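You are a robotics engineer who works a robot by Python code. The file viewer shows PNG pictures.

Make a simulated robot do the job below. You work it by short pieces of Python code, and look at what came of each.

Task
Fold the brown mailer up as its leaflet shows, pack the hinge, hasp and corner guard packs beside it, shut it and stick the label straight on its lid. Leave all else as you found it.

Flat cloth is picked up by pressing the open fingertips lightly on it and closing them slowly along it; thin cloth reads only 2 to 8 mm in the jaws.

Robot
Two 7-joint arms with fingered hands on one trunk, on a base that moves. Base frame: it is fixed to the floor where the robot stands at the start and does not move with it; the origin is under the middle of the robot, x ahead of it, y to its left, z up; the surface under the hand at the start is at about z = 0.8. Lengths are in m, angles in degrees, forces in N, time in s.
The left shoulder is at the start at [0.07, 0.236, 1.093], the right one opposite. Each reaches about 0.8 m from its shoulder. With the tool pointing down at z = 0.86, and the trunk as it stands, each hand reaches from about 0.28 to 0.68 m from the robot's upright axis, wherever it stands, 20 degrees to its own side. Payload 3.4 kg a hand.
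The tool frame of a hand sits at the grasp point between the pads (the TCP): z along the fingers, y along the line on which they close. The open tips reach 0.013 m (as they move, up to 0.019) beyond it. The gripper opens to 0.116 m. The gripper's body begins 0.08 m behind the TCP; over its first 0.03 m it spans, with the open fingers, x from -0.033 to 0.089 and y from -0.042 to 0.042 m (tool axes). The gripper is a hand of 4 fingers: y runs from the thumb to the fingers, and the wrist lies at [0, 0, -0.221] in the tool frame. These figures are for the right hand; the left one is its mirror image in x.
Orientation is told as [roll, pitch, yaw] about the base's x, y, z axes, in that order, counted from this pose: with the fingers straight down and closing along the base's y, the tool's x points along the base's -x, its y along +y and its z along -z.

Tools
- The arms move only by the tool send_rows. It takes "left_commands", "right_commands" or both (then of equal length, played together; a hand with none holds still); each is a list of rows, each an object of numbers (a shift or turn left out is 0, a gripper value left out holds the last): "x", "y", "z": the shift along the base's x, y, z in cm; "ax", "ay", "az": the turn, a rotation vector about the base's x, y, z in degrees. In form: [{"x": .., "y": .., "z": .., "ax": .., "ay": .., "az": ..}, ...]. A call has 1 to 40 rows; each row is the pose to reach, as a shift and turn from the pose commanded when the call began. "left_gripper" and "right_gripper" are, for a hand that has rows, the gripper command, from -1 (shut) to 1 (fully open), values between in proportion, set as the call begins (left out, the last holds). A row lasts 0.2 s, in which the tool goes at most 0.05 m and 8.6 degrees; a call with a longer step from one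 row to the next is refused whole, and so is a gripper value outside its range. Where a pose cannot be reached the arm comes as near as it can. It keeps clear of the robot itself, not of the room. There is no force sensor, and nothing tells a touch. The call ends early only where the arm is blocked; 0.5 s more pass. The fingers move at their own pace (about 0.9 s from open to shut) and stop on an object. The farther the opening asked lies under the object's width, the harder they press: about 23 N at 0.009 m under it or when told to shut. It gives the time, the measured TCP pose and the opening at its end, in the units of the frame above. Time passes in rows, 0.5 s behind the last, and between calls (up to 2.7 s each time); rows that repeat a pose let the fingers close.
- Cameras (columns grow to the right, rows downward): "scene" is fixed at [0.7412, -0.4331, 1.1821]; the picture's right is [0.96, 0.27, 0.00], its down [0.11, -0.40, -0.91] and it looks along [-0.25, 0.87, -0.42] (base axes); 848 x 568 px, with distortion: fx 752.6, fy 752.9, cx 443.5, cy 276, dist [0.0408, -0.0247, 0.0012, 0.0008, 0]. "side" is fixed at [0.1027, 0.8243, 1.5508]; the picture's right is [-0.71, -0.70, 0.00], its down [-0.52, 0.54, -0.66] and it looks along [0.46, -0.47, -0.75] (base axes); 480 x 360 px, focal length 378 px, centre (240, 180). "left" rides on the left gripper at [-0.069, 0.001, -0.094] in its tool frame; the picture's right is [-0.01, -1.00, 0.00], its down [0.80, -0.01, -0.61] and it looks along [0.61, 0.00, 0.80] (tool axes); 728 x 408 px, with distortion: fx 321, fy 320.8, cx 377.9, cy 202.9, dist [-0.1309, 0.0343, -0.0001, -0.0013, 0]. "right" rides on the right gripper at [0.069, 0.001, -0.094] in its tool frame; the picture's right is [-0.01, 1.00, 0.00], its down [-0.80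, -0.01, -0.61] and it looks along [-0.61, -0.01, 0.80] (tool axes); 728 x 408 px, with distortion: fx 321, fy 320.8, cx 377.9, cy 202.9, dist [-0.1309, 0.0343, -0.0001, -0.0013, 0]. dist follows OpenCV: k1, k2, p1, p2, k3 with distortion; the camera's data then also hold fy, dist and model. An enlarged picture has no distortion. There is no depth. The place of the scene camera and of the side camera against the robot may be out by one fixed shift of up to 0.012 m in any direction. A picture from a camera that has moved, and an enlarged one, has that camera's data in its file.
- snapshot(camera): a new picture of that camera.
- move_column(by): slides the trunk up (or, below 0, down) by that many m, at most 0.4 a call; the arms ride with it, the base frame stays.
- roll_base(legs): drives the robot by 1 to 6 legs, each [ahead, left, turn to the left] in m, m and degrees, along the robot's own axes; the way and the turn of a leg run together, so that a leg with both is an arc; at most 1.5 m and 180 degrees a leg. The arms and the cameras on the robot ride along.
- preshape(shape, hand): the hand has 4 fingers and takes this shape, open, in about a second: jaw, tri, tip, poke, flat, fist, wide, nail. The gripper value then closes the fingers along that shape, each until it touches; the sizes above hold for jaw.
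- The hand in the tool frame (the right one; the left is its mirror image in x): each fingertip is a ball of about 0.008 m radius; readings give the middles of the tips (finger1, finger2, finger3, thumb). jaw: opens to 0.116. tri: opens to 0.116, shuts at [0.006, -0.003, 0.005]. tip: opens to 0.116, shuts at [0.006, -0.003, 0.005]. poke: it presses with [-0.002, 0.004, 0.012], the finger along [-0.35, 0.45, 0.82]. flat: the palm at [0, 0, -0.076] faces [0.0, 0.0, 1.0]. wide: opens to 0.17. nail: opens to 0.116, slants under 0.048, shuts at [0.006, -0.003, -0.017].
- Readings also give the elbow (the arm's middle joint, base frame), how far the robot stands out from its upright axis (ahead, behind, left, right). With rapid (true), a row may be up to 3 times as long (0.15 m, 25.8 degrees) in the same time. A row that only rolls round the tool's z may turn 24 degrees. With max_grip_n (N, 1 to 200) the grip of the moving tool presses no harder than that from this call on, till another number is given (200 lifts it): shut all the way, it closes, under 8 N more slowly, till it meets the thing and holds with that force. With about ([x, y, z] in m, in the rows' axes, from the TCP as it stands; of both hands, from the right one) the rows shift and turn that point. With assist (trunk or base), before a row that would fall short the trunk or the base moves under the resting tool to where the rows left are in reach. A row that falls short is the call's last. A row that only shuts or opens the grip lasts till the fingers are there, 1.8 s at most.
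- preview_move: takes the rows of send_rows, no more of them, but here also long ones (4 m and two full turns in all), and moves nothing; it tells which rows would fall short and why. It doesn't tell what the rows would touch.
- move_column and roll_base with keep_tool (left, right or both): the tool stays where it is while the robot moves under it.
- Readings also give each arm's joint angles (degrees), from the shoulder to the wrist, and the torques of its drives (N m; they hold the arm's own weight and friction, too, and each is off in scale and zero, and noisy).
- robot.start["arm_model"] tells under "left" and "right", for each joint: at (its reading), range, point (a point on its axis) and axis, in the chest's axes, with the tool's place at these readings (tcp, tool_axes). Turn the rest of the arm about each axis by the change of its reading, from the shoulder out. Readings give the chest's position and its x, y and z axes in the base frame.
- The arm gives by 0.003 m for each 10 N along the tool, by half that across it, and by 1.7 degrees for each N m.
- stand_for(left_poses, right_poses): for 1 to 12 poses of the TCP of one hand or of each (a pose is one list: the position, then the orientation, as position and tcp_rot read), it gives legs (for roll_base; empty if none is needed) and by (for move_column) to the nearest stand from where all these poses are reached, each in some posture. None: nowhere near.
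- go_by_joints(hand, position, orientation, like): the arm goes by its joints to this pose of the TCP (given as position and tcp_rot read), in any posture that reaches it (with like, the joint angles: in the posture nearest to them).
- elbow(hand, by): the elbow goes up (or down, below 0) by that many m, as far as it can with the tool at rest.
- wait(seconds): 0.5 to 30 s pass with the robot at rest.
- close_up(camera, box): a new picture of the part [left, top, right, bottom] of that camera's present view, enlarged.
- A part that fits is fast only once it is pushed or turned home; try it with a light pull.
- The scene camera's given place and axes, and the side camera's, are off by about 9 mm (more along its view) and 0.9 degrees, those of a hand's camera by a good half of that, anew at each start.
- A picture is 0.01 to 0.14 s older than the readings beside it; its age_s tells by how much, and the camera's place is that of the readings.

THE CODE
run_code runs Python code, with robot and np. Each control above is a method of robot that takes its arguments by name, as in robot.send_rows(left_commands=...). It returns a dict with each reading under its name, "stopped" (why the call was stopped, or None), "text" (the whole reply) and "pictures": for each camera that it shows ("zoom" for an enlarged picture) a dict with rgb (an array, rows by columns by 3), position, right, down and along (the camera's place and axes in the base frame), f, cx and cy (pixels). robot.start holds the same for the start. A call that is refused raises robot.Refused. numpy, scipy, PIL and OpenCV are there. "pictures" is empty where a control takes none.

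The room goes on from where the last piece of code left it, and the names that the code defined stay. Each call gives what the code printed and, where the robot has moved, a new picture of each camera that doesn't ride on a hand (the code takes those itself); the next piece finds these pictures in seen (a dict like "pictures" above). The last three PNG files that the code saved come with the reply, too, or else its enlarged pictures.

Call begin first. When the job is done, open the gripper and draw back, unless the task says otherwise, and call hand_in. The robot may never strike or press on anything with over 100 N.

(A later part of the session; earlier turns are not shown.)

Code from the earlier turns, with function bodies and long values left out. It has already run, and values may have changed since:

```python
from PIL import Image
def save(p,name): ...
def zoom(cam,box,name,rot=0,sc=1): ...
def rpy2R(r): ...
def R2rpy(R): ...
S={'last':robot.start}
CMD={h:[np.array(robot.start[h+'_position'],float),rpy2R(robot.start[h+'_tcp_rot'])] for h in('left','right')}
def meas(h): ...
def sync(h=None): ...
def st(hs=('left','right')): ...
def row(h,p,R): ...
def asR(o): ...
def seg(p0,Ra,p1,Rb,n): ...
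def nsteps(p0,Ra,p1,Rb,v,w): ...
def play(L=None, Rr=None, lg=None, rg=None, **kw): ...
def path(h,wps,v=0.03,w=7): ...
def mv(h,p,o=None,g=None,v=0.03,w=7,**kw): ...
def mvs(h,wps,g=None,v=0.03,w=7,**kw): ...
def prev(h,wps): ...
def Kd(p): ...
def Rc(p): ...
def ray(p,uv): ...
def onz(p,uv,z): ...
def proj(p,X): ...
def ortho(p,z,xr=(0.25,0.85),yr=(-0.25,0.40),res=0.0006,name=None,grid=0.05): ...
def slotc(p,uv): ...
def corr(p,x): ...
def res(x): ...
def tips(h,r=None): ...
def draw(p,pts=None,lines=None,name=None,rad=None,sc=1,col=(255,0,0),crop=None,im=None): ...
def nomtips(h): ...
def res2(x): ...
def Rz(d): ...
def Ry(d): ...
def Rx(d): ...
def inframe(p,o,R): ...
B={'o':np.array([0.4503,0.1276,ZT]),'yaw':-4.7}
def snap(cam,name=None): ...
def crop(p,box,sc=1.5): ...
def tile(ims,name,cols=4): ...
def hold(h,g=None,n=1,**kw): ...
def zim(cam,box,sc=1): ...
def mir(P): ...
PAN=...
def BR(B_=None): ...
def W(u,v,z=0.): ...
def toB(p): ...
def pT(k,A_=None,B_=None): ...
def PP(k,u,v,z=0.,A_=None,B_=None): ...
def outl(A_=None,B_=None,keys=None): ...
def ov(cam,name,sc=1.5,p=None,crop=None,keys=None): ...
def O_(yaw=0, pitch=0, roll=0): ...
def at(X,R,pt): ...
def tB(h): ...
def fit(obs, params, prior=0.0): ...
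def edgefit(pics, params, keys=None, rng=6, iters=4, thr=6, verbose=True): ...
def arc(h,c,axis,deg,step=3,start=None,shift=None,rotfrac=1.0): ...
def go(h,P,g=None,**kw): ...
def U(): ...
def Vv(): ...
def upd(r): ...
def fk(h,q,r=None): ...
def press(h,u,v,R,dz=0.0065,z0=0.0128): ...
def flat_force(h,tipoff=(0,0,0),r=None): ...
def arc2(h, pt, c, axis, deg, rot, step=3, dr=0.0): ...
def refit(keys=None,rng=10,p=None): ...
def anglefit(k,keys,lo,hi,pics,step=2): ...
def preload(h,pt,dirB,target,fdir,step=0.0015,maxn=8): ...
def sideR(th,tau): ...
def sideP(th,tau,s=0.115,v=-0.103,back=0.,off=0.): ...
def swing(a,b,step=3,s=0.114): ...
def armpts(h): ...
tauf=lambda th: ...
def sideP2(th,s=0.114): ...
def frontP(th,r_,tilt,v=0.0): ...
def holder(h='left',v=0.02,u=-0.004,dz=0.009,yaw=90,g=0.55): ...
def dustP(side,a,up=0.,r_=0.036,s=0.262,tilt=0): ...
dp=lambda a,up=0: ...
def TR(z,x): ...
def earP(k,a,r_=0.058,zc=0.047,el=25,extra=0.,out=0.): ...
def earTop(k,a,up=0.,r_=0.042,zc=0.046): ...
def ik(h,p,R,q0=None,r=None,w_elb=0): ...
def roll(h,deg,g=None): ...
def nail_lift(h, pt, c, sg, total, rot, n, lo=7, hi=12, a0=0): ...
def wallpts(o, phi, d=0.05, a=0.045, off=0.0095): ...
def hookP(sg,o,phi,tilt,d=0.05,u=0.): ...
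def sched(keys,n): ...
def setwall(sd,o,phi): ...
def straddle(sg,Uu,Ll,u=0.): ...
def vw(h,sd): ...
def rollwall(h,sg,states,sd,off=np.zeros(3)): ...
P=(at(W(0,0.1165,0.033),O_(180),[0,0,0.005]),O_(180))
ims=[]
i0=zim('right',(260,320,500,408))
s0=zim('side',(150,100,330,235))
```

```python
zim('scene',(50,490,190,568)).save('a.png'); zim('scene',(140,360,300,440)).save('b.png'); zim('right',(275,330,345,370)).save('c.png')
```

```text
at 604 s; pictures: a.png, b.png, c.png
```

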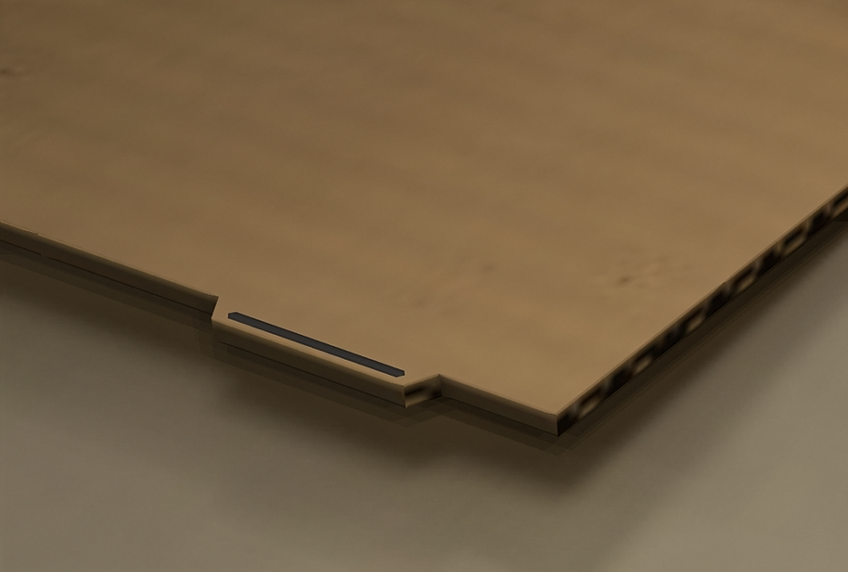

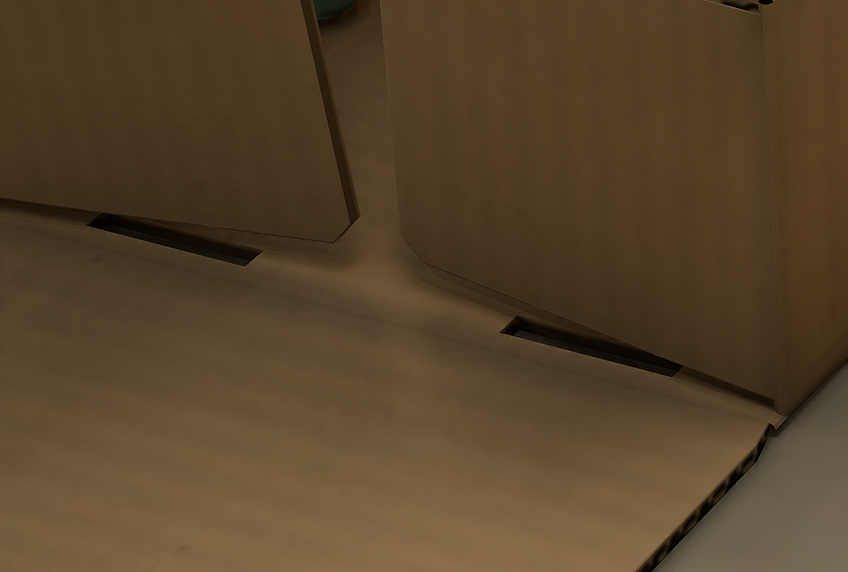

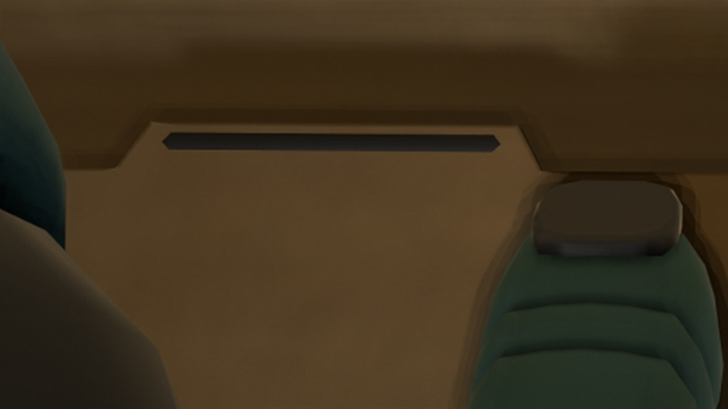

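```python
zim('side',(105,95,185,175)).resize((960,720),Image.LANCZOS).save('a.png')
ims=[]
for g in (-0.45,-0.55,-0.62,-1):
    r=hold('left',g,3); print(g,r['left_finger_gap'],tB('left')[[0,3]].ravel(),flat_force('left'))
    ims.append(zim('right',(275,335,395,385)).crop((0,0,728,300)))
tile(ims,'b.png',2)
snap('left','c.png')
```

```text
-0.45 0.033 [-0.0176  0.091   0.0237 -0.0173  0.1445  0.0243] [-0.1  1.3 -0. ]
-0.55 0.0274 [-0.0178  0.0959  0.025  -0.0178  0.1404  0.0244] [0.1 1.3 0. ]
-0.62 0.0227 [-0.0177  0.0965  0.0233 -0.0179  0.1383  0.0245] [ 0.2  1.2 -0. ]
-1 0.0092 [-0.018   0.1102  0.0233 -0.0181  0.1295  0.0237] [-0.3 -4.5 -0. ]
at 611 s; pictures: scene, side, a.png, b.png, c.png
```

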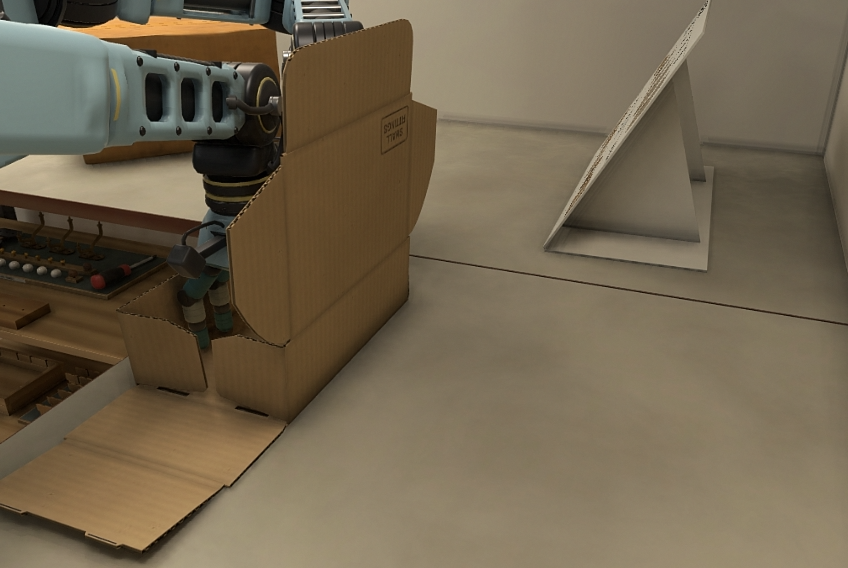

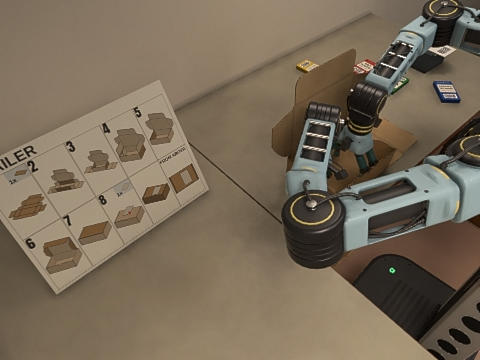

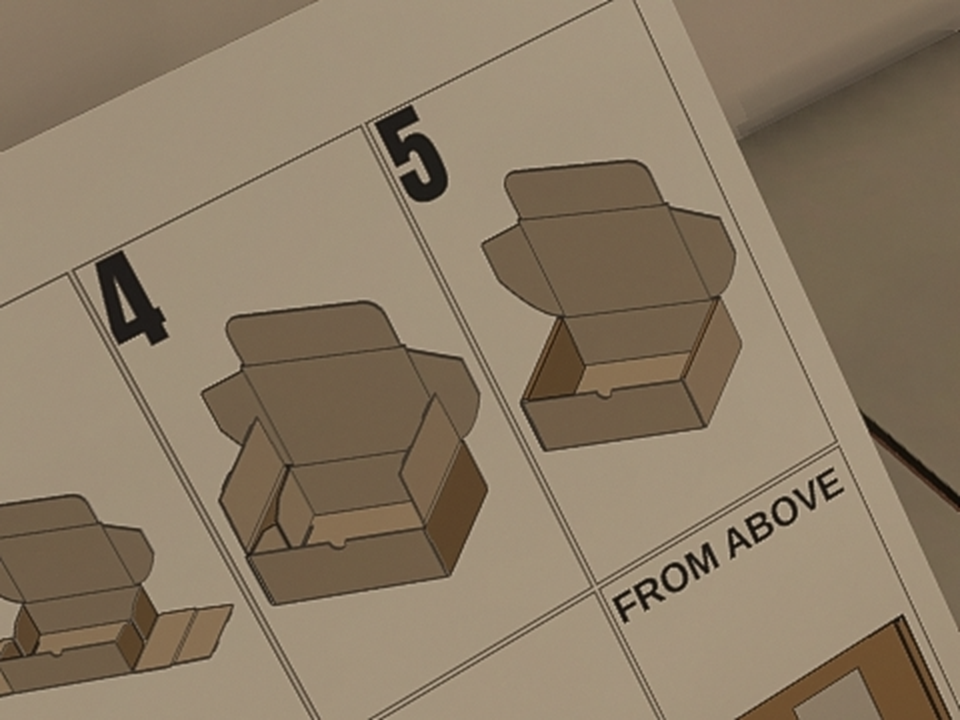

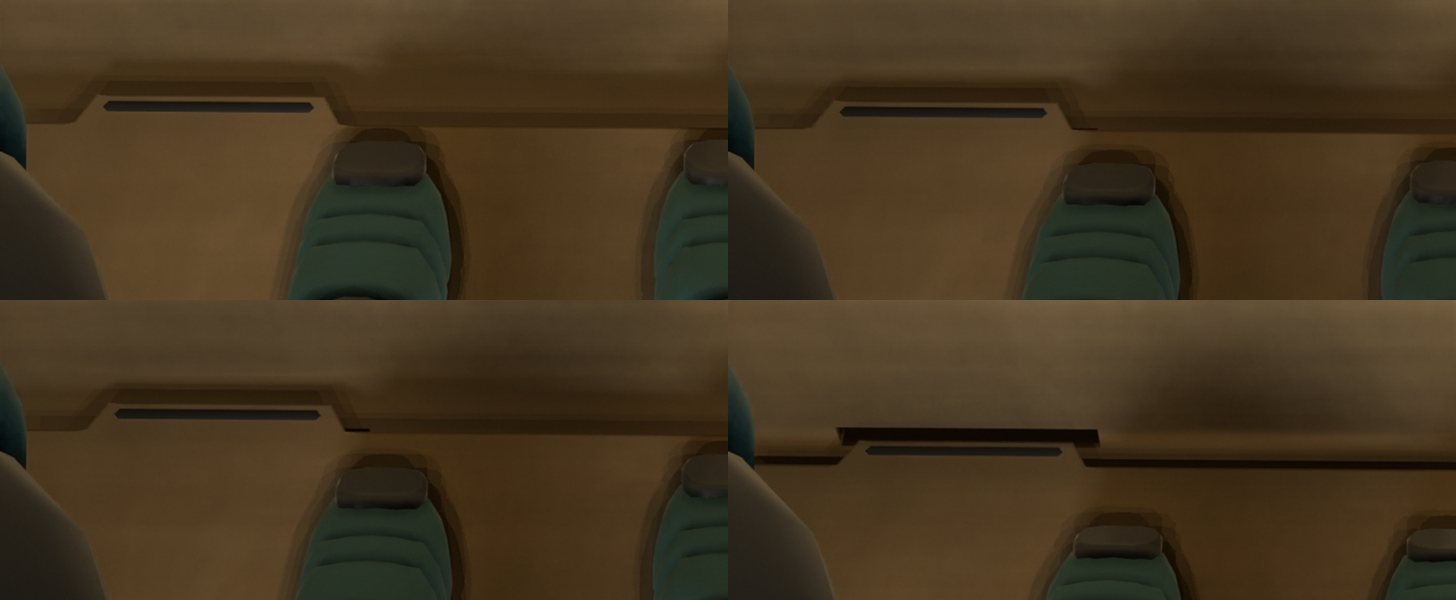

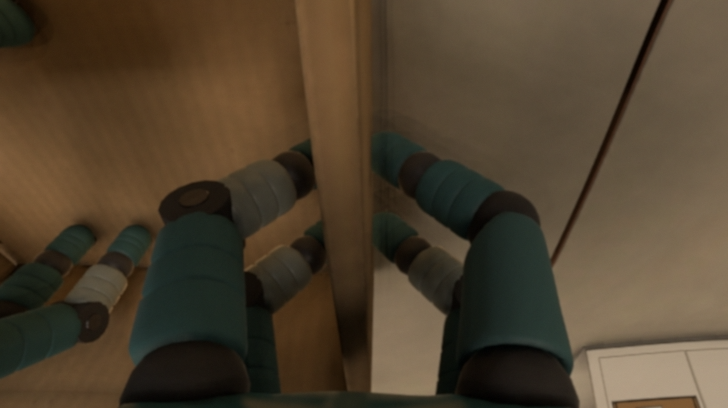

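```python
print(tB('left'))
zim('left',(290,300,430,408)).save('a.png'); zim('left',(260,0,420,200)).save('b.png')
setwall('L',89,180)
p=robot.close_up(camera='right',box=[275,335,485,400])['pictures']['zoom']; print({k:v for k,v in p.items() if k!='rgb'})
Image.fromarray(np.asarray(p['rgb']).astype(np.uint8)).resize((1456,818),Image.LANCZOS).save('c.png')
```

```text
[[-0.018   0.1102  0.0233]
 [ 0.0201  0.1099  0.0242]
 [ 0.0193  0.1294  0.0243]
 [-0.0181  0.1295  0.0237]]
{'position': array([0.3891, 0.047 , 0.9089]), 'right': array([-0.9956,  0.0934,  0.0019]), 'down': array([0.0753, 0.7905, 0.6078]), 'along': array([ 0.0552,  0.6053, -0.7941]), 'f': 1044.0, 'cx': 355.3, 'cy': -358.0, 'age_s': 0.034}
at 611 s; pictures: a.png, b.png, c.png
```

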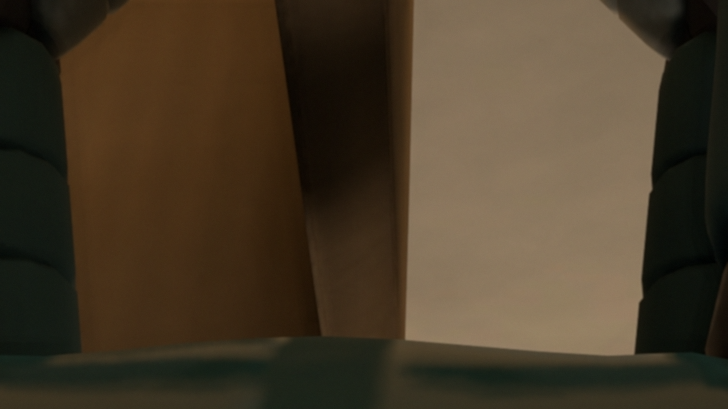

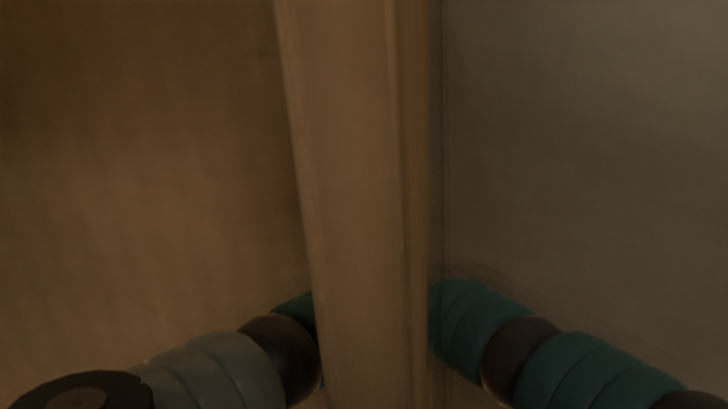

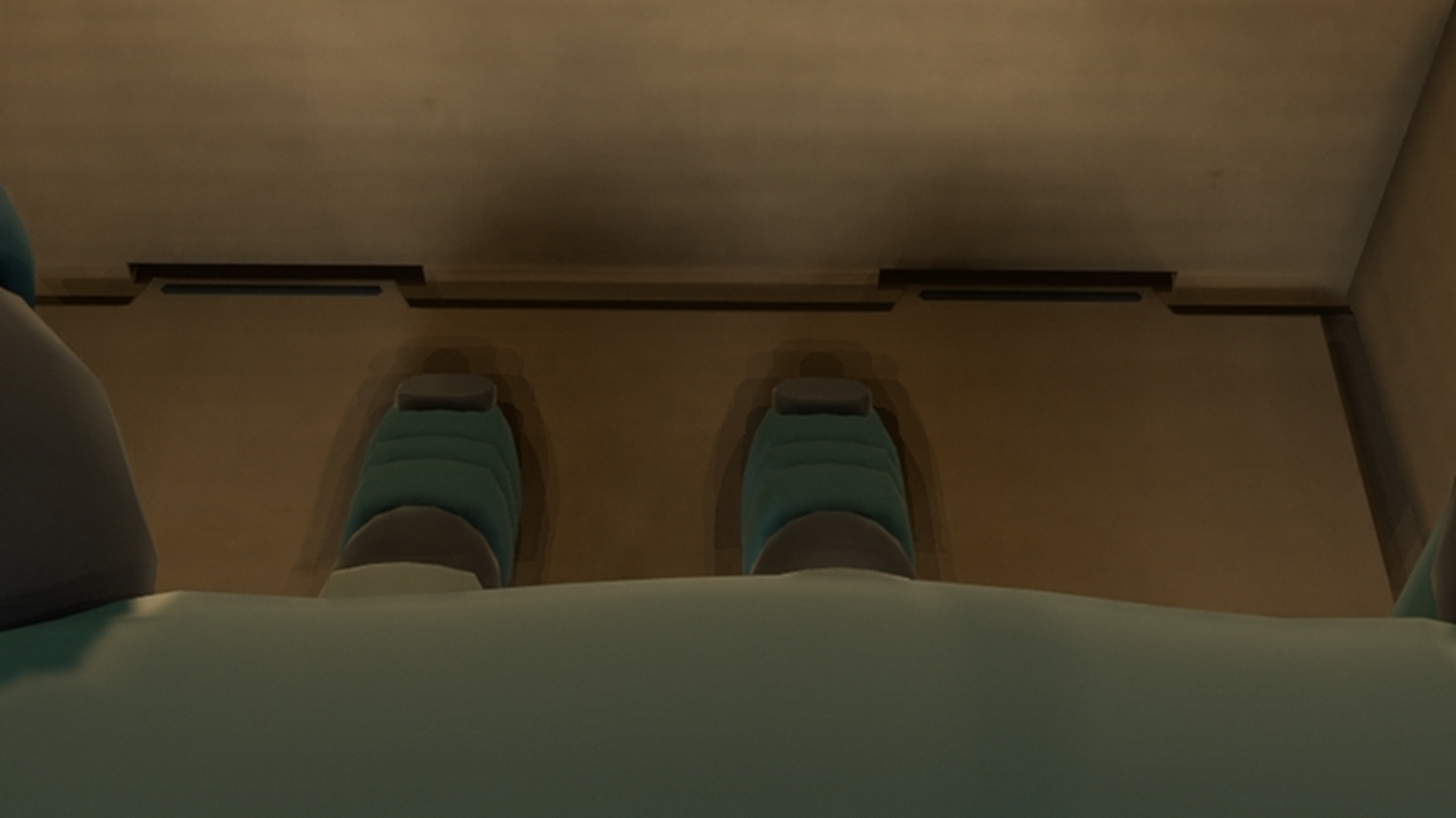

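```python
Z1=robot.close_up(camera='right',box=[275,335,485,400])['pictures']['zoom']
mv('right',W(-0.006,-0.03,0.03),v=0.008); mv('right',W(-0.006,0.0,0.11),v=0.03); st()
print(tB('left'),flat_force('left'))
p=snap('right','a.png'); uv=proj(p,[W(-0.07,0.115,0),W(0.07,0.115,0)]); print(uv)
c=uv.mean(0); Z2=robot.close_up(camera='right',box=[int(c[0]-95),int(c[1]-40),int(c[0]+95),int(c[1]+40)])['pictures']['zoom']
Image.fromarray(np.asarray(Z2['rgb']).astype(np.uint8)).resize((1456,818),Image.LANCZOS).save('c.png')
```

```text
left [0.4203, 0.2621, 0.8307] [0.1, 0.1, 174.2] gap 0.0093 err [2.1 4.5 0.7] q [72.5, 65.7, -85.5, 128.0, -102.9, 85.3, 146.7] elb [0.252, 0.5154, 1.082]
right [0.3992, 0.1401, 0.9113] [0.0, 0.0, 85.1] gap 0.0912 err [-2.1 -2.1 -0.7] q [97.2, -0.1, -94.1, 95.0, 96.6, -85.2, -80.4] elb [0.393, -0.1651, 1.1561]
[[-0.0174  0.1091  0.0252]
 [ 0.0207  0.1086  0.026 ]
 [ 0.0199  0.1281  0.026 ]
 [-0.017   0.1284  0.0261]] [-0.2 -0.3 -0. ]
[[452.1823 235.7765]
 [297.18   234.8685]]
at 613 s; pictures: scene, side, a.png, c.png
```

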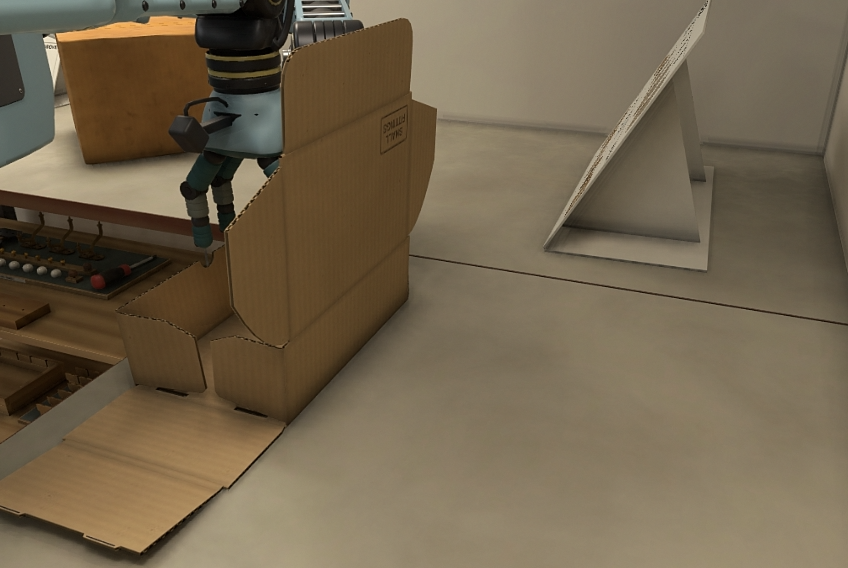

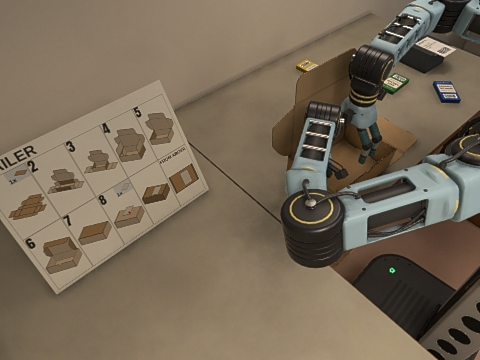

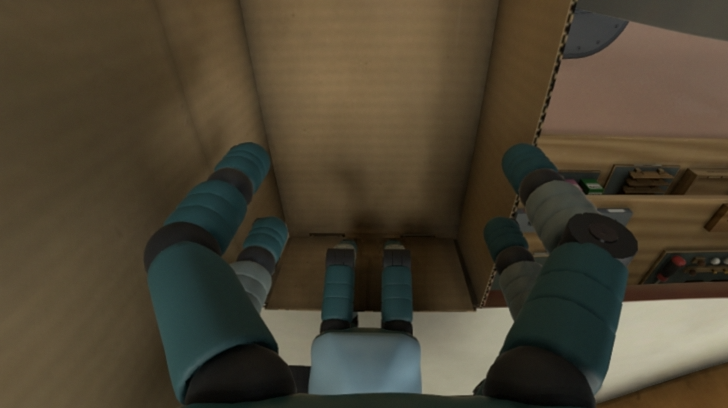

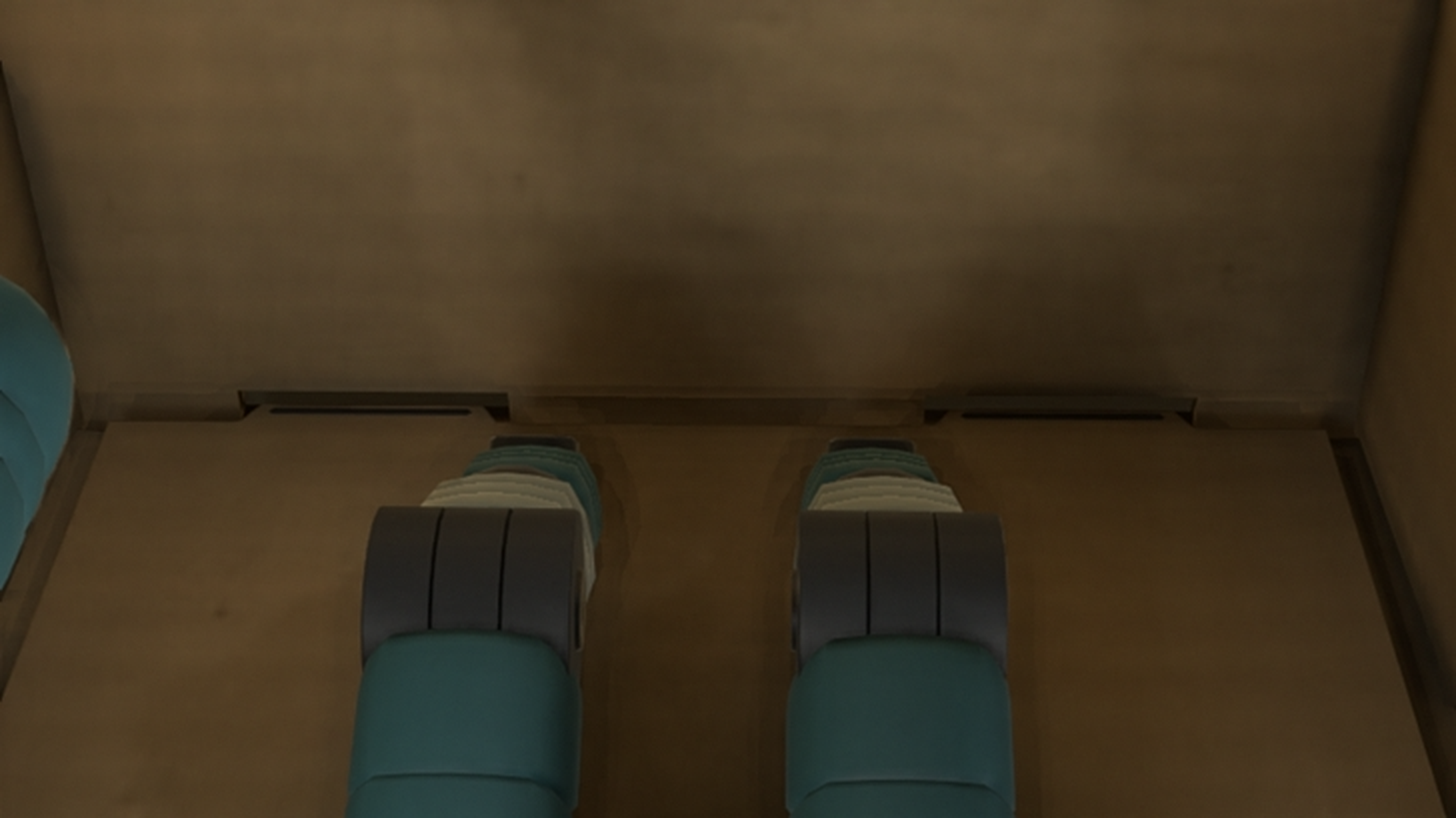

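```python
p=snap('right'); 
edgefit([p],['x','y'],keys=['F'],rng=5)
im=draw(p,lines=outl(keys=['iL','base','F','K']),sc=4,col=(0,255,255),name='a.png',crop=(230,210,530,340))
zim('right',(440,280,520,325)).save('b.png'); zim('right',(240,280,320,325)).save('c.png')
print(B)
```

```text
edgefit {'x': 0.4096, 'y': 0.1417} 2 med 0.0
{'o': array([0.4096, 0.1417, 0.802 ]), 'yaw': np.float64(-5.365230487765037)}
at 613 s; pictures: a.png, b.png, c.png
```

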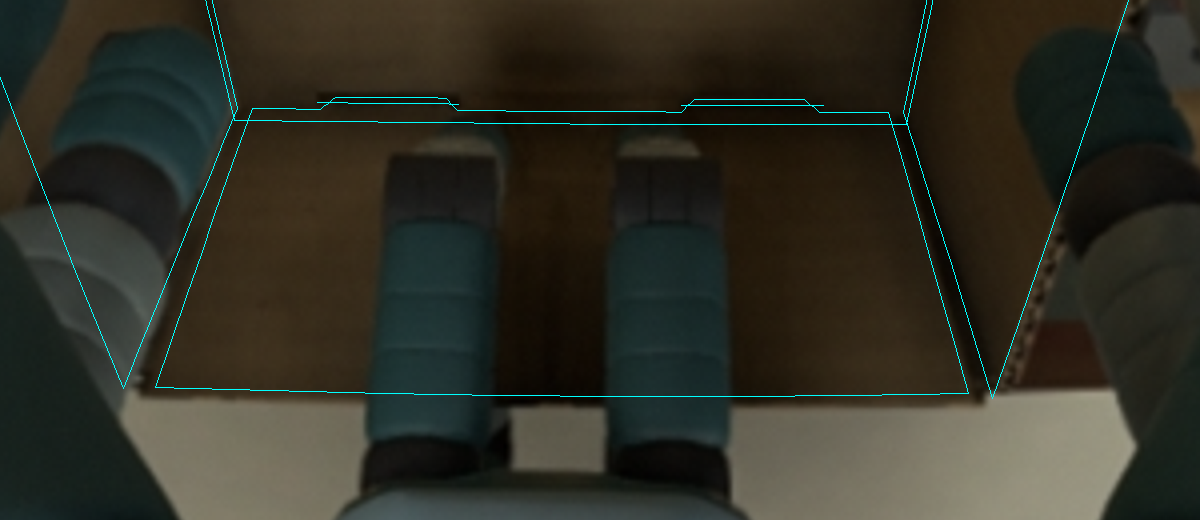

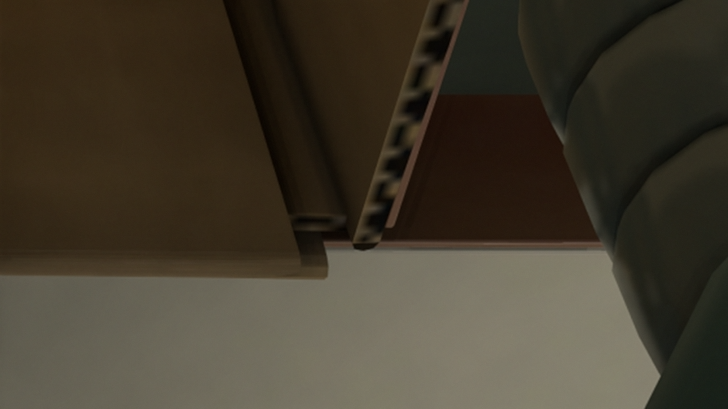

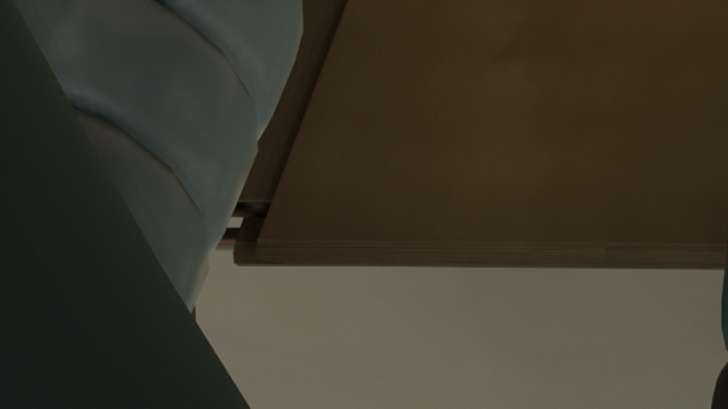

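```python
B['o']=np.array([0.4085,0.1417,0.802])
mv('right',W(-0.02,-0.03,0.13),v=0.03)
upd(robot.preshape(shape='nail',hand='right'))
for g in (0.55,-0.4,-0.7,-0.85,-1):
    r=hold('right',g,3); print(g,r['right_finger_gap'],r['right_fingertips'])
snap('right','a.png'); zim('scene',(130,60,330,260)).save('b.png')
```

```text
0.55 0.0896 [[0.0192, 0.0532, 0.0051], [-0.0187, 0.0536, 0.0053], [-0.0194, -0.0527, 0.0046], [0.0184, -0.0517, 0.005]]
-0.4 0.0345 [[0.0191, 0.0251, -0.0172], [-0.0188, 0.0256, -0.0171], [-0.0186, -0.0249, -0.0176], [0.0187, -0.0251, -0.0172]]
-0.7 0.0176 [[0.0187, 0.0159, -0.0172], [-0.0198, 0.0171, -0.0172], [-0.019, -0.017, -0.0167], [0.0189, -0.017, -0.0163]]
-0.85 0.0081 [[0.0191, 0.0125, -0.0171], [-0.0197, 0.012, -0.0183], [-0.0196, -0.0123, -0.0176], [0.0188, -0.0126, -0.0166]]
-1 0.0 [[0.0195, 0.0048, -0.019], [-0.0188, 0.0046, -0.0184], [-0.0199, -0.0053, -0.0188], [0.0189, -0.0053, -0.0191]]
at 622 s; pictures: scene, side, a.png, b.png
```

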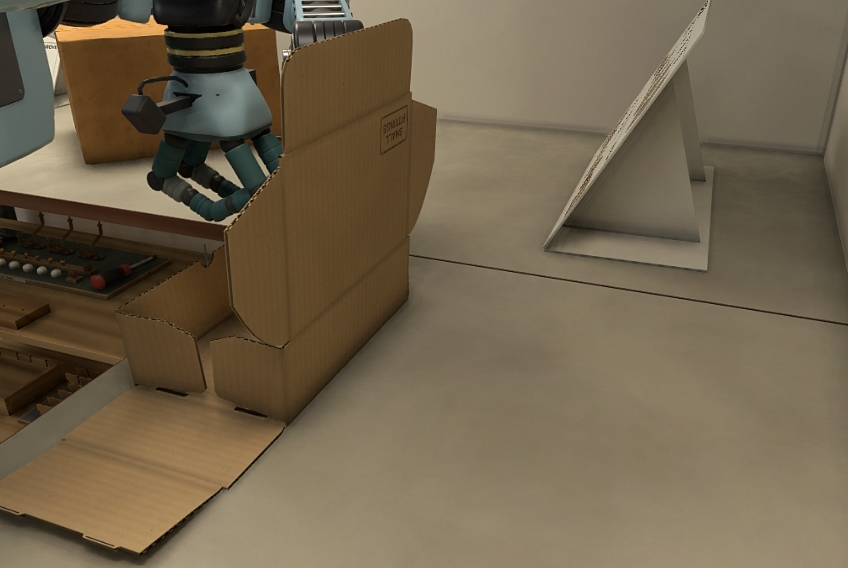

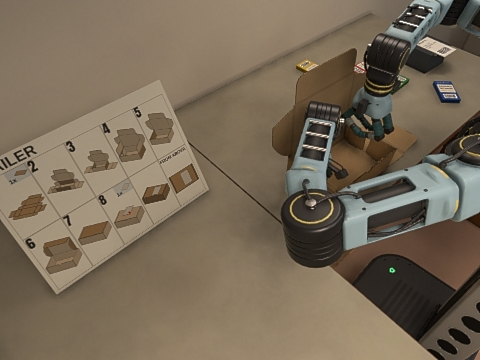

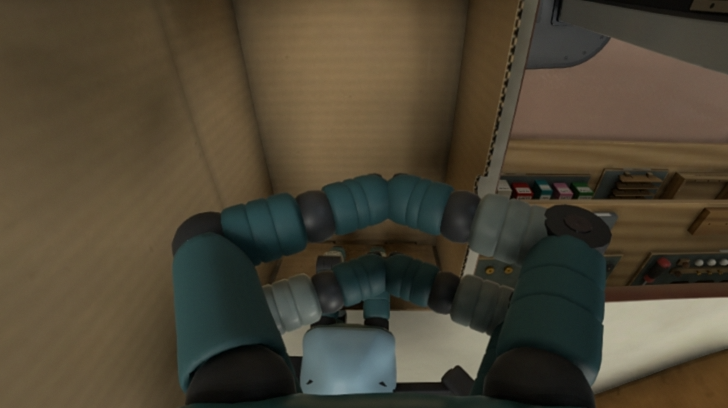

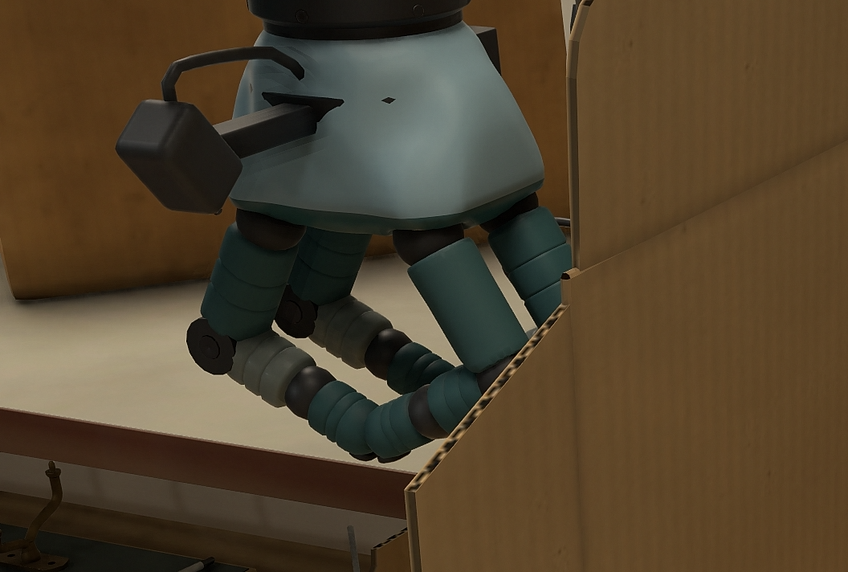

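```python
NT=[]
for g in (-0.8,-0.6,-0.4,-0.3,-0.2,-0.1,0,0.1,0.2,0.3,0.5):
    r=hold('right',g,3); t=np.array(r['right_fingertips']); NT.append((g,np.abs(t[:,1]).mean(),t[:,2].mean())); print(g,r['right_finger_gap'],np.round(NT[-1],4))
NT=np.array(NT)
upd(robot.preshape(shape='jaw',hand='right'))
hold('right',0.55,3); st()
```

```text
-0.8 0.0118 [-0.8     0.0134 -0.0178]
-0.6 0.0233 [-0.6    0.019 -0.018]
-0.4 0.035 [-0.4     0.0247 -0.017 ]
-0.3 0.0399 [-0.3     0.026  -0.0158]
-0.2 0.0467 [-0.2     0.0279 -0.0142]
-0.1 0.0519 [-0.1     0.0322 -0.0109]
0 0.0581 [ 0.      0.037  -0.0077]
0.1 0.0639 [ 0.1     0.0397 -0.003 ]
0.2 0.0696 [0.2    0.0433 0.0019]
0.3 0.075 [0.3    0.046  0.0048]
0.5 0.0861 [0.5    0.0516 0.0054]
left [0.4204, 0.262, 0.8306] [0.2, 0.1, 174.2] gap 0.0093 err [2.2 4.4 0.6] q [72.5, 65.7, -85.5, 128.0, -102.9, 85.2, 146.6] elb [0.252, 0.5154, 1.082]
right [0.3837, 0.1124, 0.9305] [0.0, 0.0, 85.1] gap 0.0907 err [-2.1 -1.3 -1.5] q [98.9, 5.7, -91.8, 103.6, 98.3, -87.0, -77.5] elb [0.3943, -0.1926, 1.1653]
at 636 s; pictures: scene, side
```

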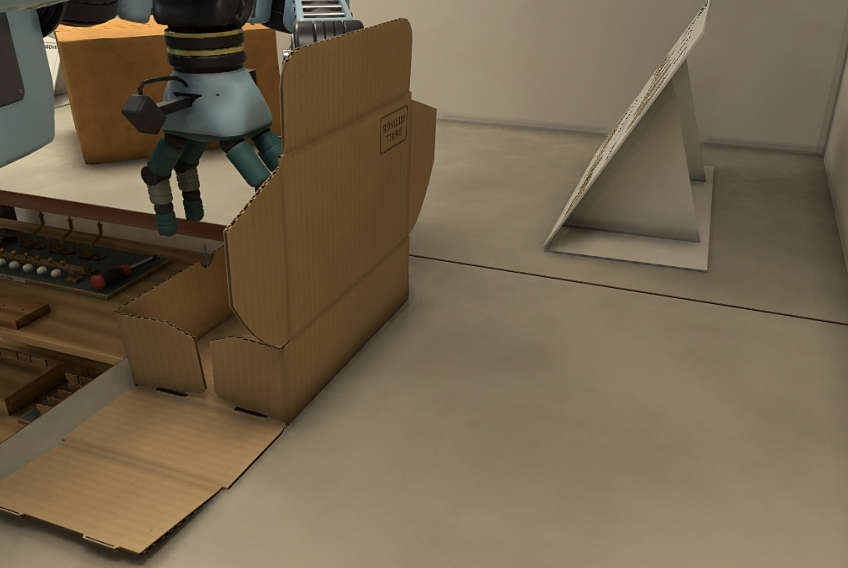

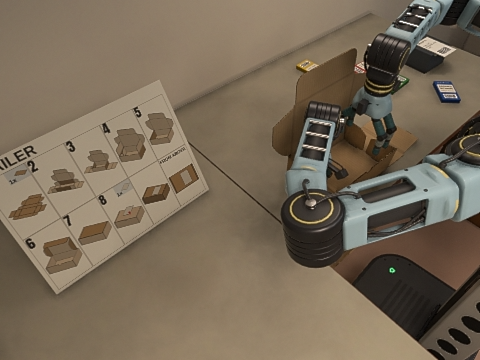

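```python
sync()
holder('right',v=-0.03,u=-0.004,dz=0.009)
print(tB('right'))
mv('left',W(0,0.1185,0.036),O_(180),g=-0.55,v=0.005)
rollwall('left',1,[(89,160,0.045,0.042),(89,150,0.048,0.045),(89,138,0.05,0.045),(89,125,0.05,0.045)],'L')
tile([vw('left','L'),vw('right','L')],'a.png',2)
```

```text
[[-0.0564 -0.0498  0.0078]
 [-0.0565 -0.0114  0.0079]
 [ 0.0491 -0.0114  0.0081]
 [ 0.049  -0.0492  0.0085]]
160 g -0.57 tilt -4 gap 0.025 [0.0905 0.0401 0.1302 0.0421] [-0.6  0.2  0. ] err [-0.0014 -0.0014  0.0016]
150 g -0.44 tilt -4 gap 0.0319 [0.0818 0.0406 0.1307 0.0444] [-0.1 -0.8 -0.1] err [ 0.     -0.0008  0.0012]
138 g -0.3 tilt 4 gap 0.0409 [0.0748 0.0486 0.1325 0.0446] [ 0.1 -1.4  0.1] err [ 0.    -0.     0.001]
125 g -0.18 tilt 13 gap 0.0481 [0.0707 0.0591 0.1335 0.0453] [ 0.1 -1.6  0.4] err [-0.0019  0.0003  0.0015]
at 645 s; pictures: scene, side, a.png
```

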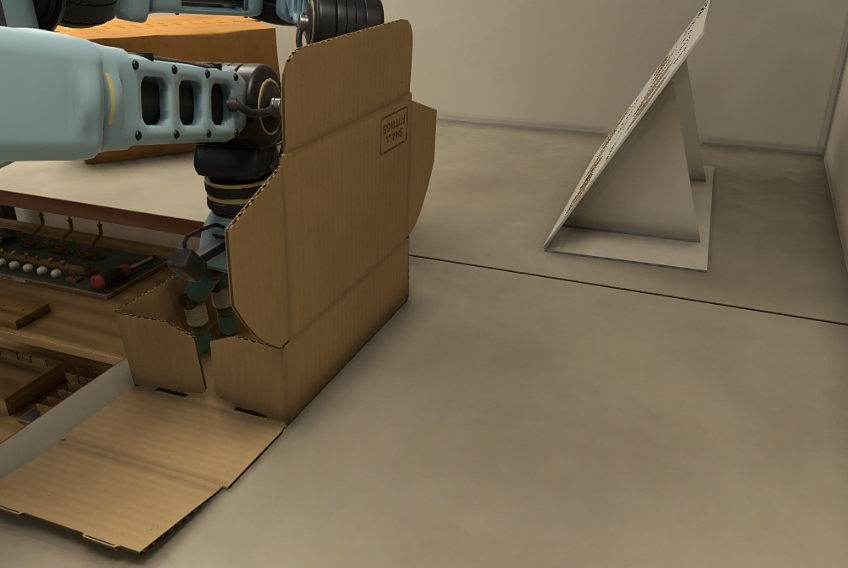

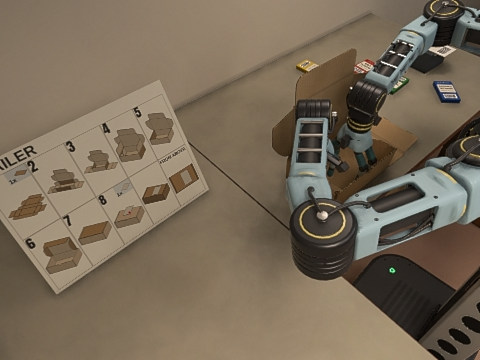

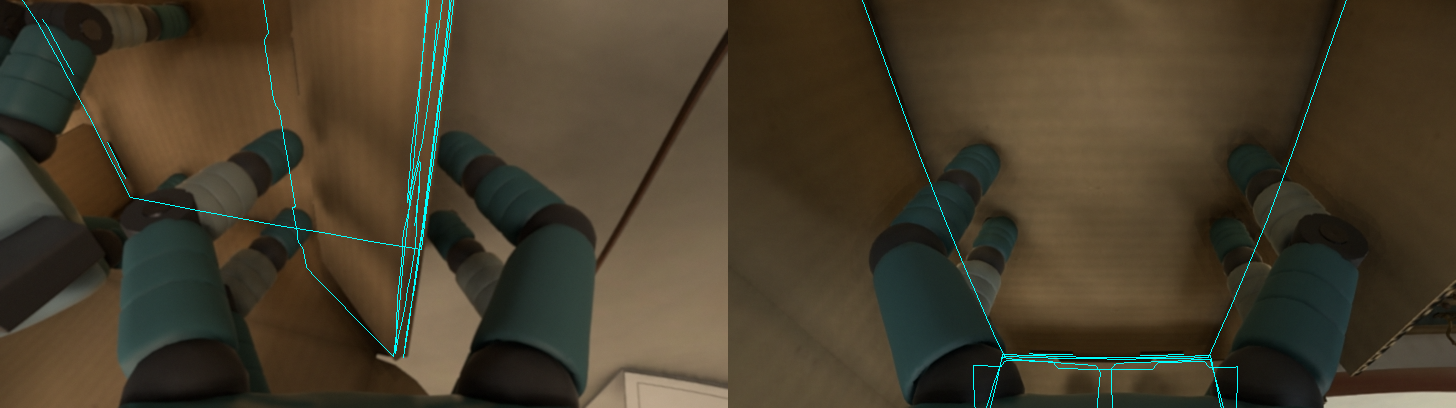

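```python
upd(robot.preshape(shape='nail',hand='left')); st(['left']); print(tB('left'))
pl=snap('left'); 
tile([vw('left','L'),vw('right','L')],'a.png',2); zim('left',(300,290,470,408)).save('b.png')
```

```text
left [0.4162, 0.2429, 0.8593] [13.0, -0.4, 174.6] gap 0.1152 err [-1.8  0.2  1.9] q [72.1, 71.0, -80.2, 127.8, -90.4, 78.0, 140.1] elb [0.2321, 0.5269, 1.09]
[[-0.0204  0.0371  0.0666]
 [ 0.0177  0.038   0.067 ]
 [ 0.0165  0.1637  0.0377]
 [-0.0206  0.1642  0.0374]]
at 646 s; pictures: scene, side, a.png, b.png
```

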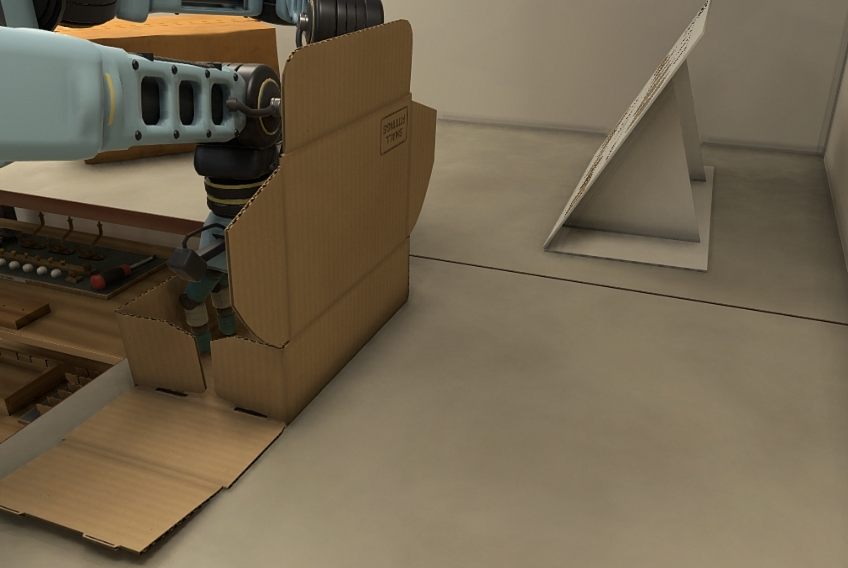

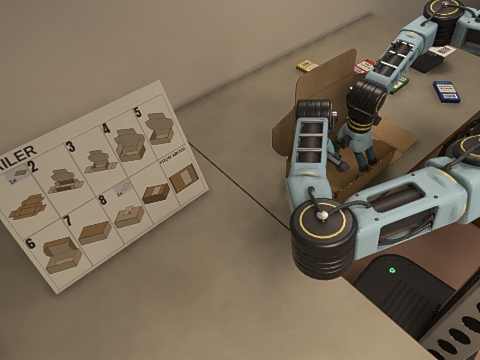

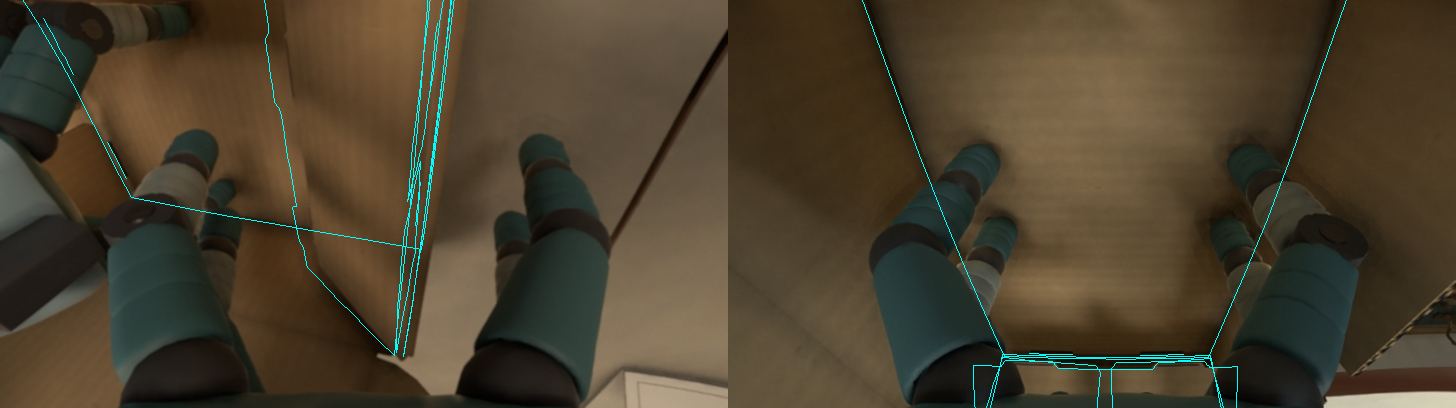

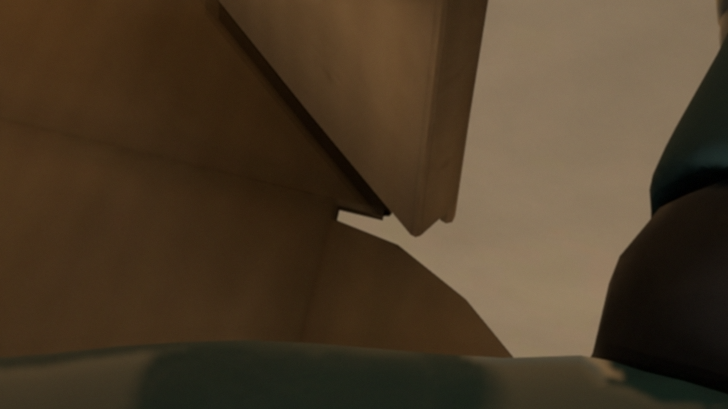

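```python
def straddleN(sg,Uu,Ll,u=0.):
    d=Uu-Ll; L=np.linalg.norm(d); tilt=np.degrees(np.arctan2(d[1],-d[0])); m=(Uu+Ll)/2
    R=O_(180,0,-tilt) if sg>0 else O_(0,0,tilt)
    g=float(np.interp(L/2,np.r_[0.0075,NT[:,1],0.066],np.r_[-1,NT[:,0],1])); zt=float(np.interp(g,NT[:,0],NT[:,2]))
    return (at(W(u,sg*m[0],m[1]),R,[0,0,zt]),R), g, tilt
def rollN(h,sg,states,sd,off=np.zeros(3)):
    for (o,phi,d,a) in states:
        P,g,t=straddleN(sg,*wallpts(o,phi,d,a)); r=mvs(h,[(P[0]+Rz(B['yaw'])@off,P[1])],g=g,v=0.006,w=4); setwall(sd,o,phi)
        print(phi,'g',round(g,2),'tilt',round(t),'gap',r[h+'_finger_gap'],np.round(tB(h)[[0,3]][:,1:].ravel(),4),flat_force(h),'tcp',np.round(toB(r[h+'_position']),4))
hold('left',0.2,3)
rollN('left',1,[(88,125,0.05,0.045),(89,140,0.048,0.043),(89,152,0.045,0.04),(89,163,0.042,0.038),(89,172,0.04,0.036)],'L')
r=mv('left',W(0,0.118,0.02),O_(180),g=-1,v=0.005,max_grip_n=10); r=hold('left',-1,4); print(r['left_finger_gap'],tB('left'),flat_force('left'))
tile([vw('left','L'),zim('right',(275,335,485,400))],'a.png',2)
```

```text
125 g -0.11 tilt 14 gap 0.0522 [0.077  0.0578 0.1285 0.0456] [ 0.1 -5.1  1.2] tcp [-0.0013  0.0987  0.0408]
140 g -0.24 tilt 6 gap 0.032 [0.0831 0.052  0.1283 0.0465] [ 0.5 -1.9  0.2] tcp [-0.0014  0.1026  0.0314]
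152 g -0.46 tilt 4 gap 0.0281 [0.0857 0.0436 0.1286 0.039 ] [ 0.  -0.7  0.1] tcp [-0.0007  0.1059  0.0237]
163 g -0.6 tilt 3 gap 0.0203 [0.1001 0.0427 0.1292 0.0384] [-0.7 -3.1  0.2] tcp [-0.0011  0.1117  0.0192]
172 g -0.71 tilt 5 gap 0.0155 [0.1001 0.0374 0.1279 0.0347] [ 0.  -1.4  0.1] tcp [-0.0021  0.1122  0.0177]
0.0085 [[-0.0198  0.1058  0.0395]
 [ 0.0174  0.1057  0.0398]
 [ 0.0172  0.1288  0.0398]
 [-0.02    0.1277  0.0389]] [ 1.9 -1.  -0. ]
at 655 s; pictures: scene, side, a.png
```

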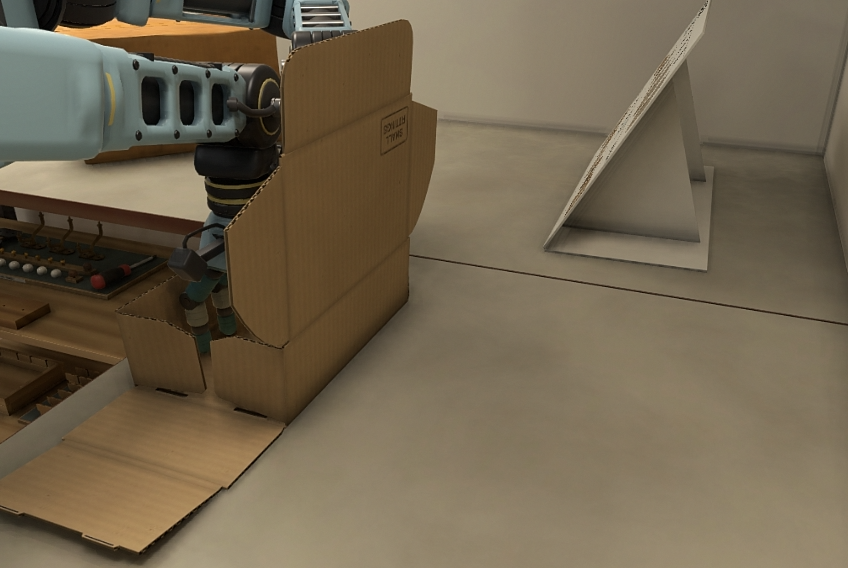

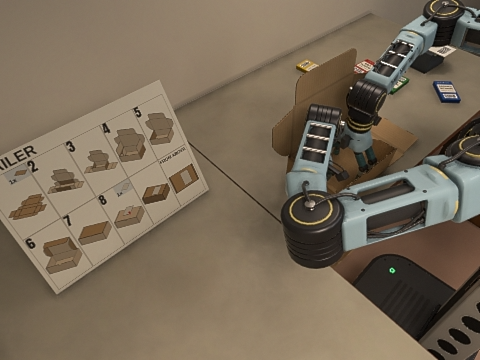

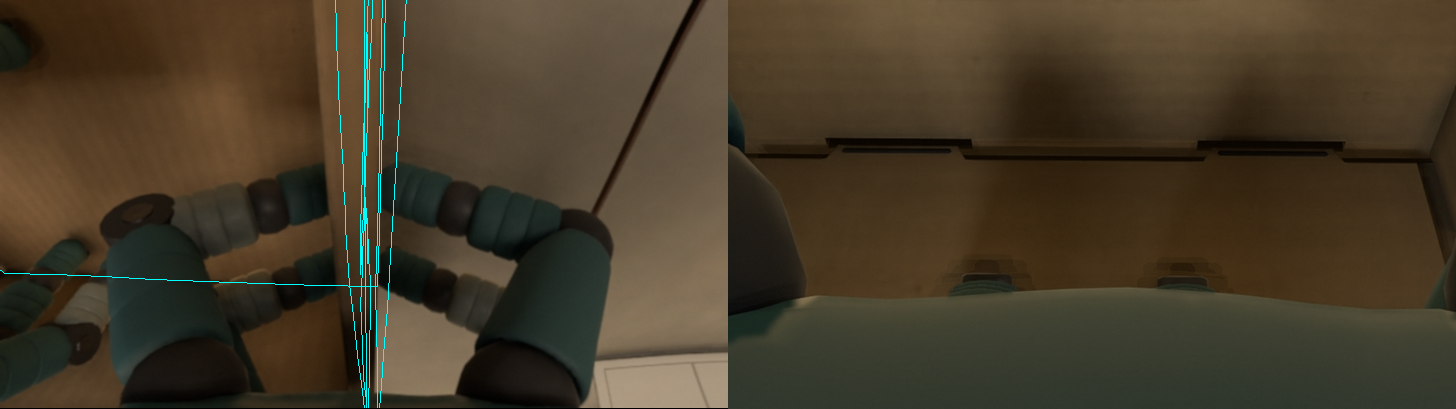

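```python
ims=[]
for z in (0.012,0.006,0.002,-0.002,-0.005):
    r=mv('left',W(0,0.118,z),O_(180,2,0),v=0.003); zz=toB(r['left_position'])
    print(z,np.round(zz,4),'give mm',round((zz[2]-z)*1000,1),r['left_finger_gap'],r['left_joint torques'])
    ims.append(zim('right',(275,335,395,385)).crop((0,60,728,260)))
tile(ims,'a.png',2); snap('left','b.png')
```

```text
0.012 [-0.0013  0.1162  0.0171] give mm 5.1 0.0092 [5.97, 0.28, 3.85, 0.37, -0.3, -0.8, -0.05]
0.006 [-0.0014  0.117   0.0159] give mm 9.9 0.0109 [2.28, 0.65, 0.54, -0.24, -0.28, -1.23, -0.03]
0.002 [-0.0017  0.1162  0.0143] give mm 12.3 0.0115 [0.22, -0.41, -1.54, -0.67, -0.27, -1.23, -0.02]
-0.002 [-0.0006  0.117   0.0113] give mm 13.3 0.0116 [-0.06, -0.33, -1.44, -0.78, -0.34, -1.31, -0.04]
-0.005 [-0.0002  0.1167  0.0074] give mm 12.4 0.0117 [-0.62, -0.71, -2.14, -0.23, 0.05, -1.27, -0.01]
at 659 s; pictures: scene, side, a.png, b.png
```

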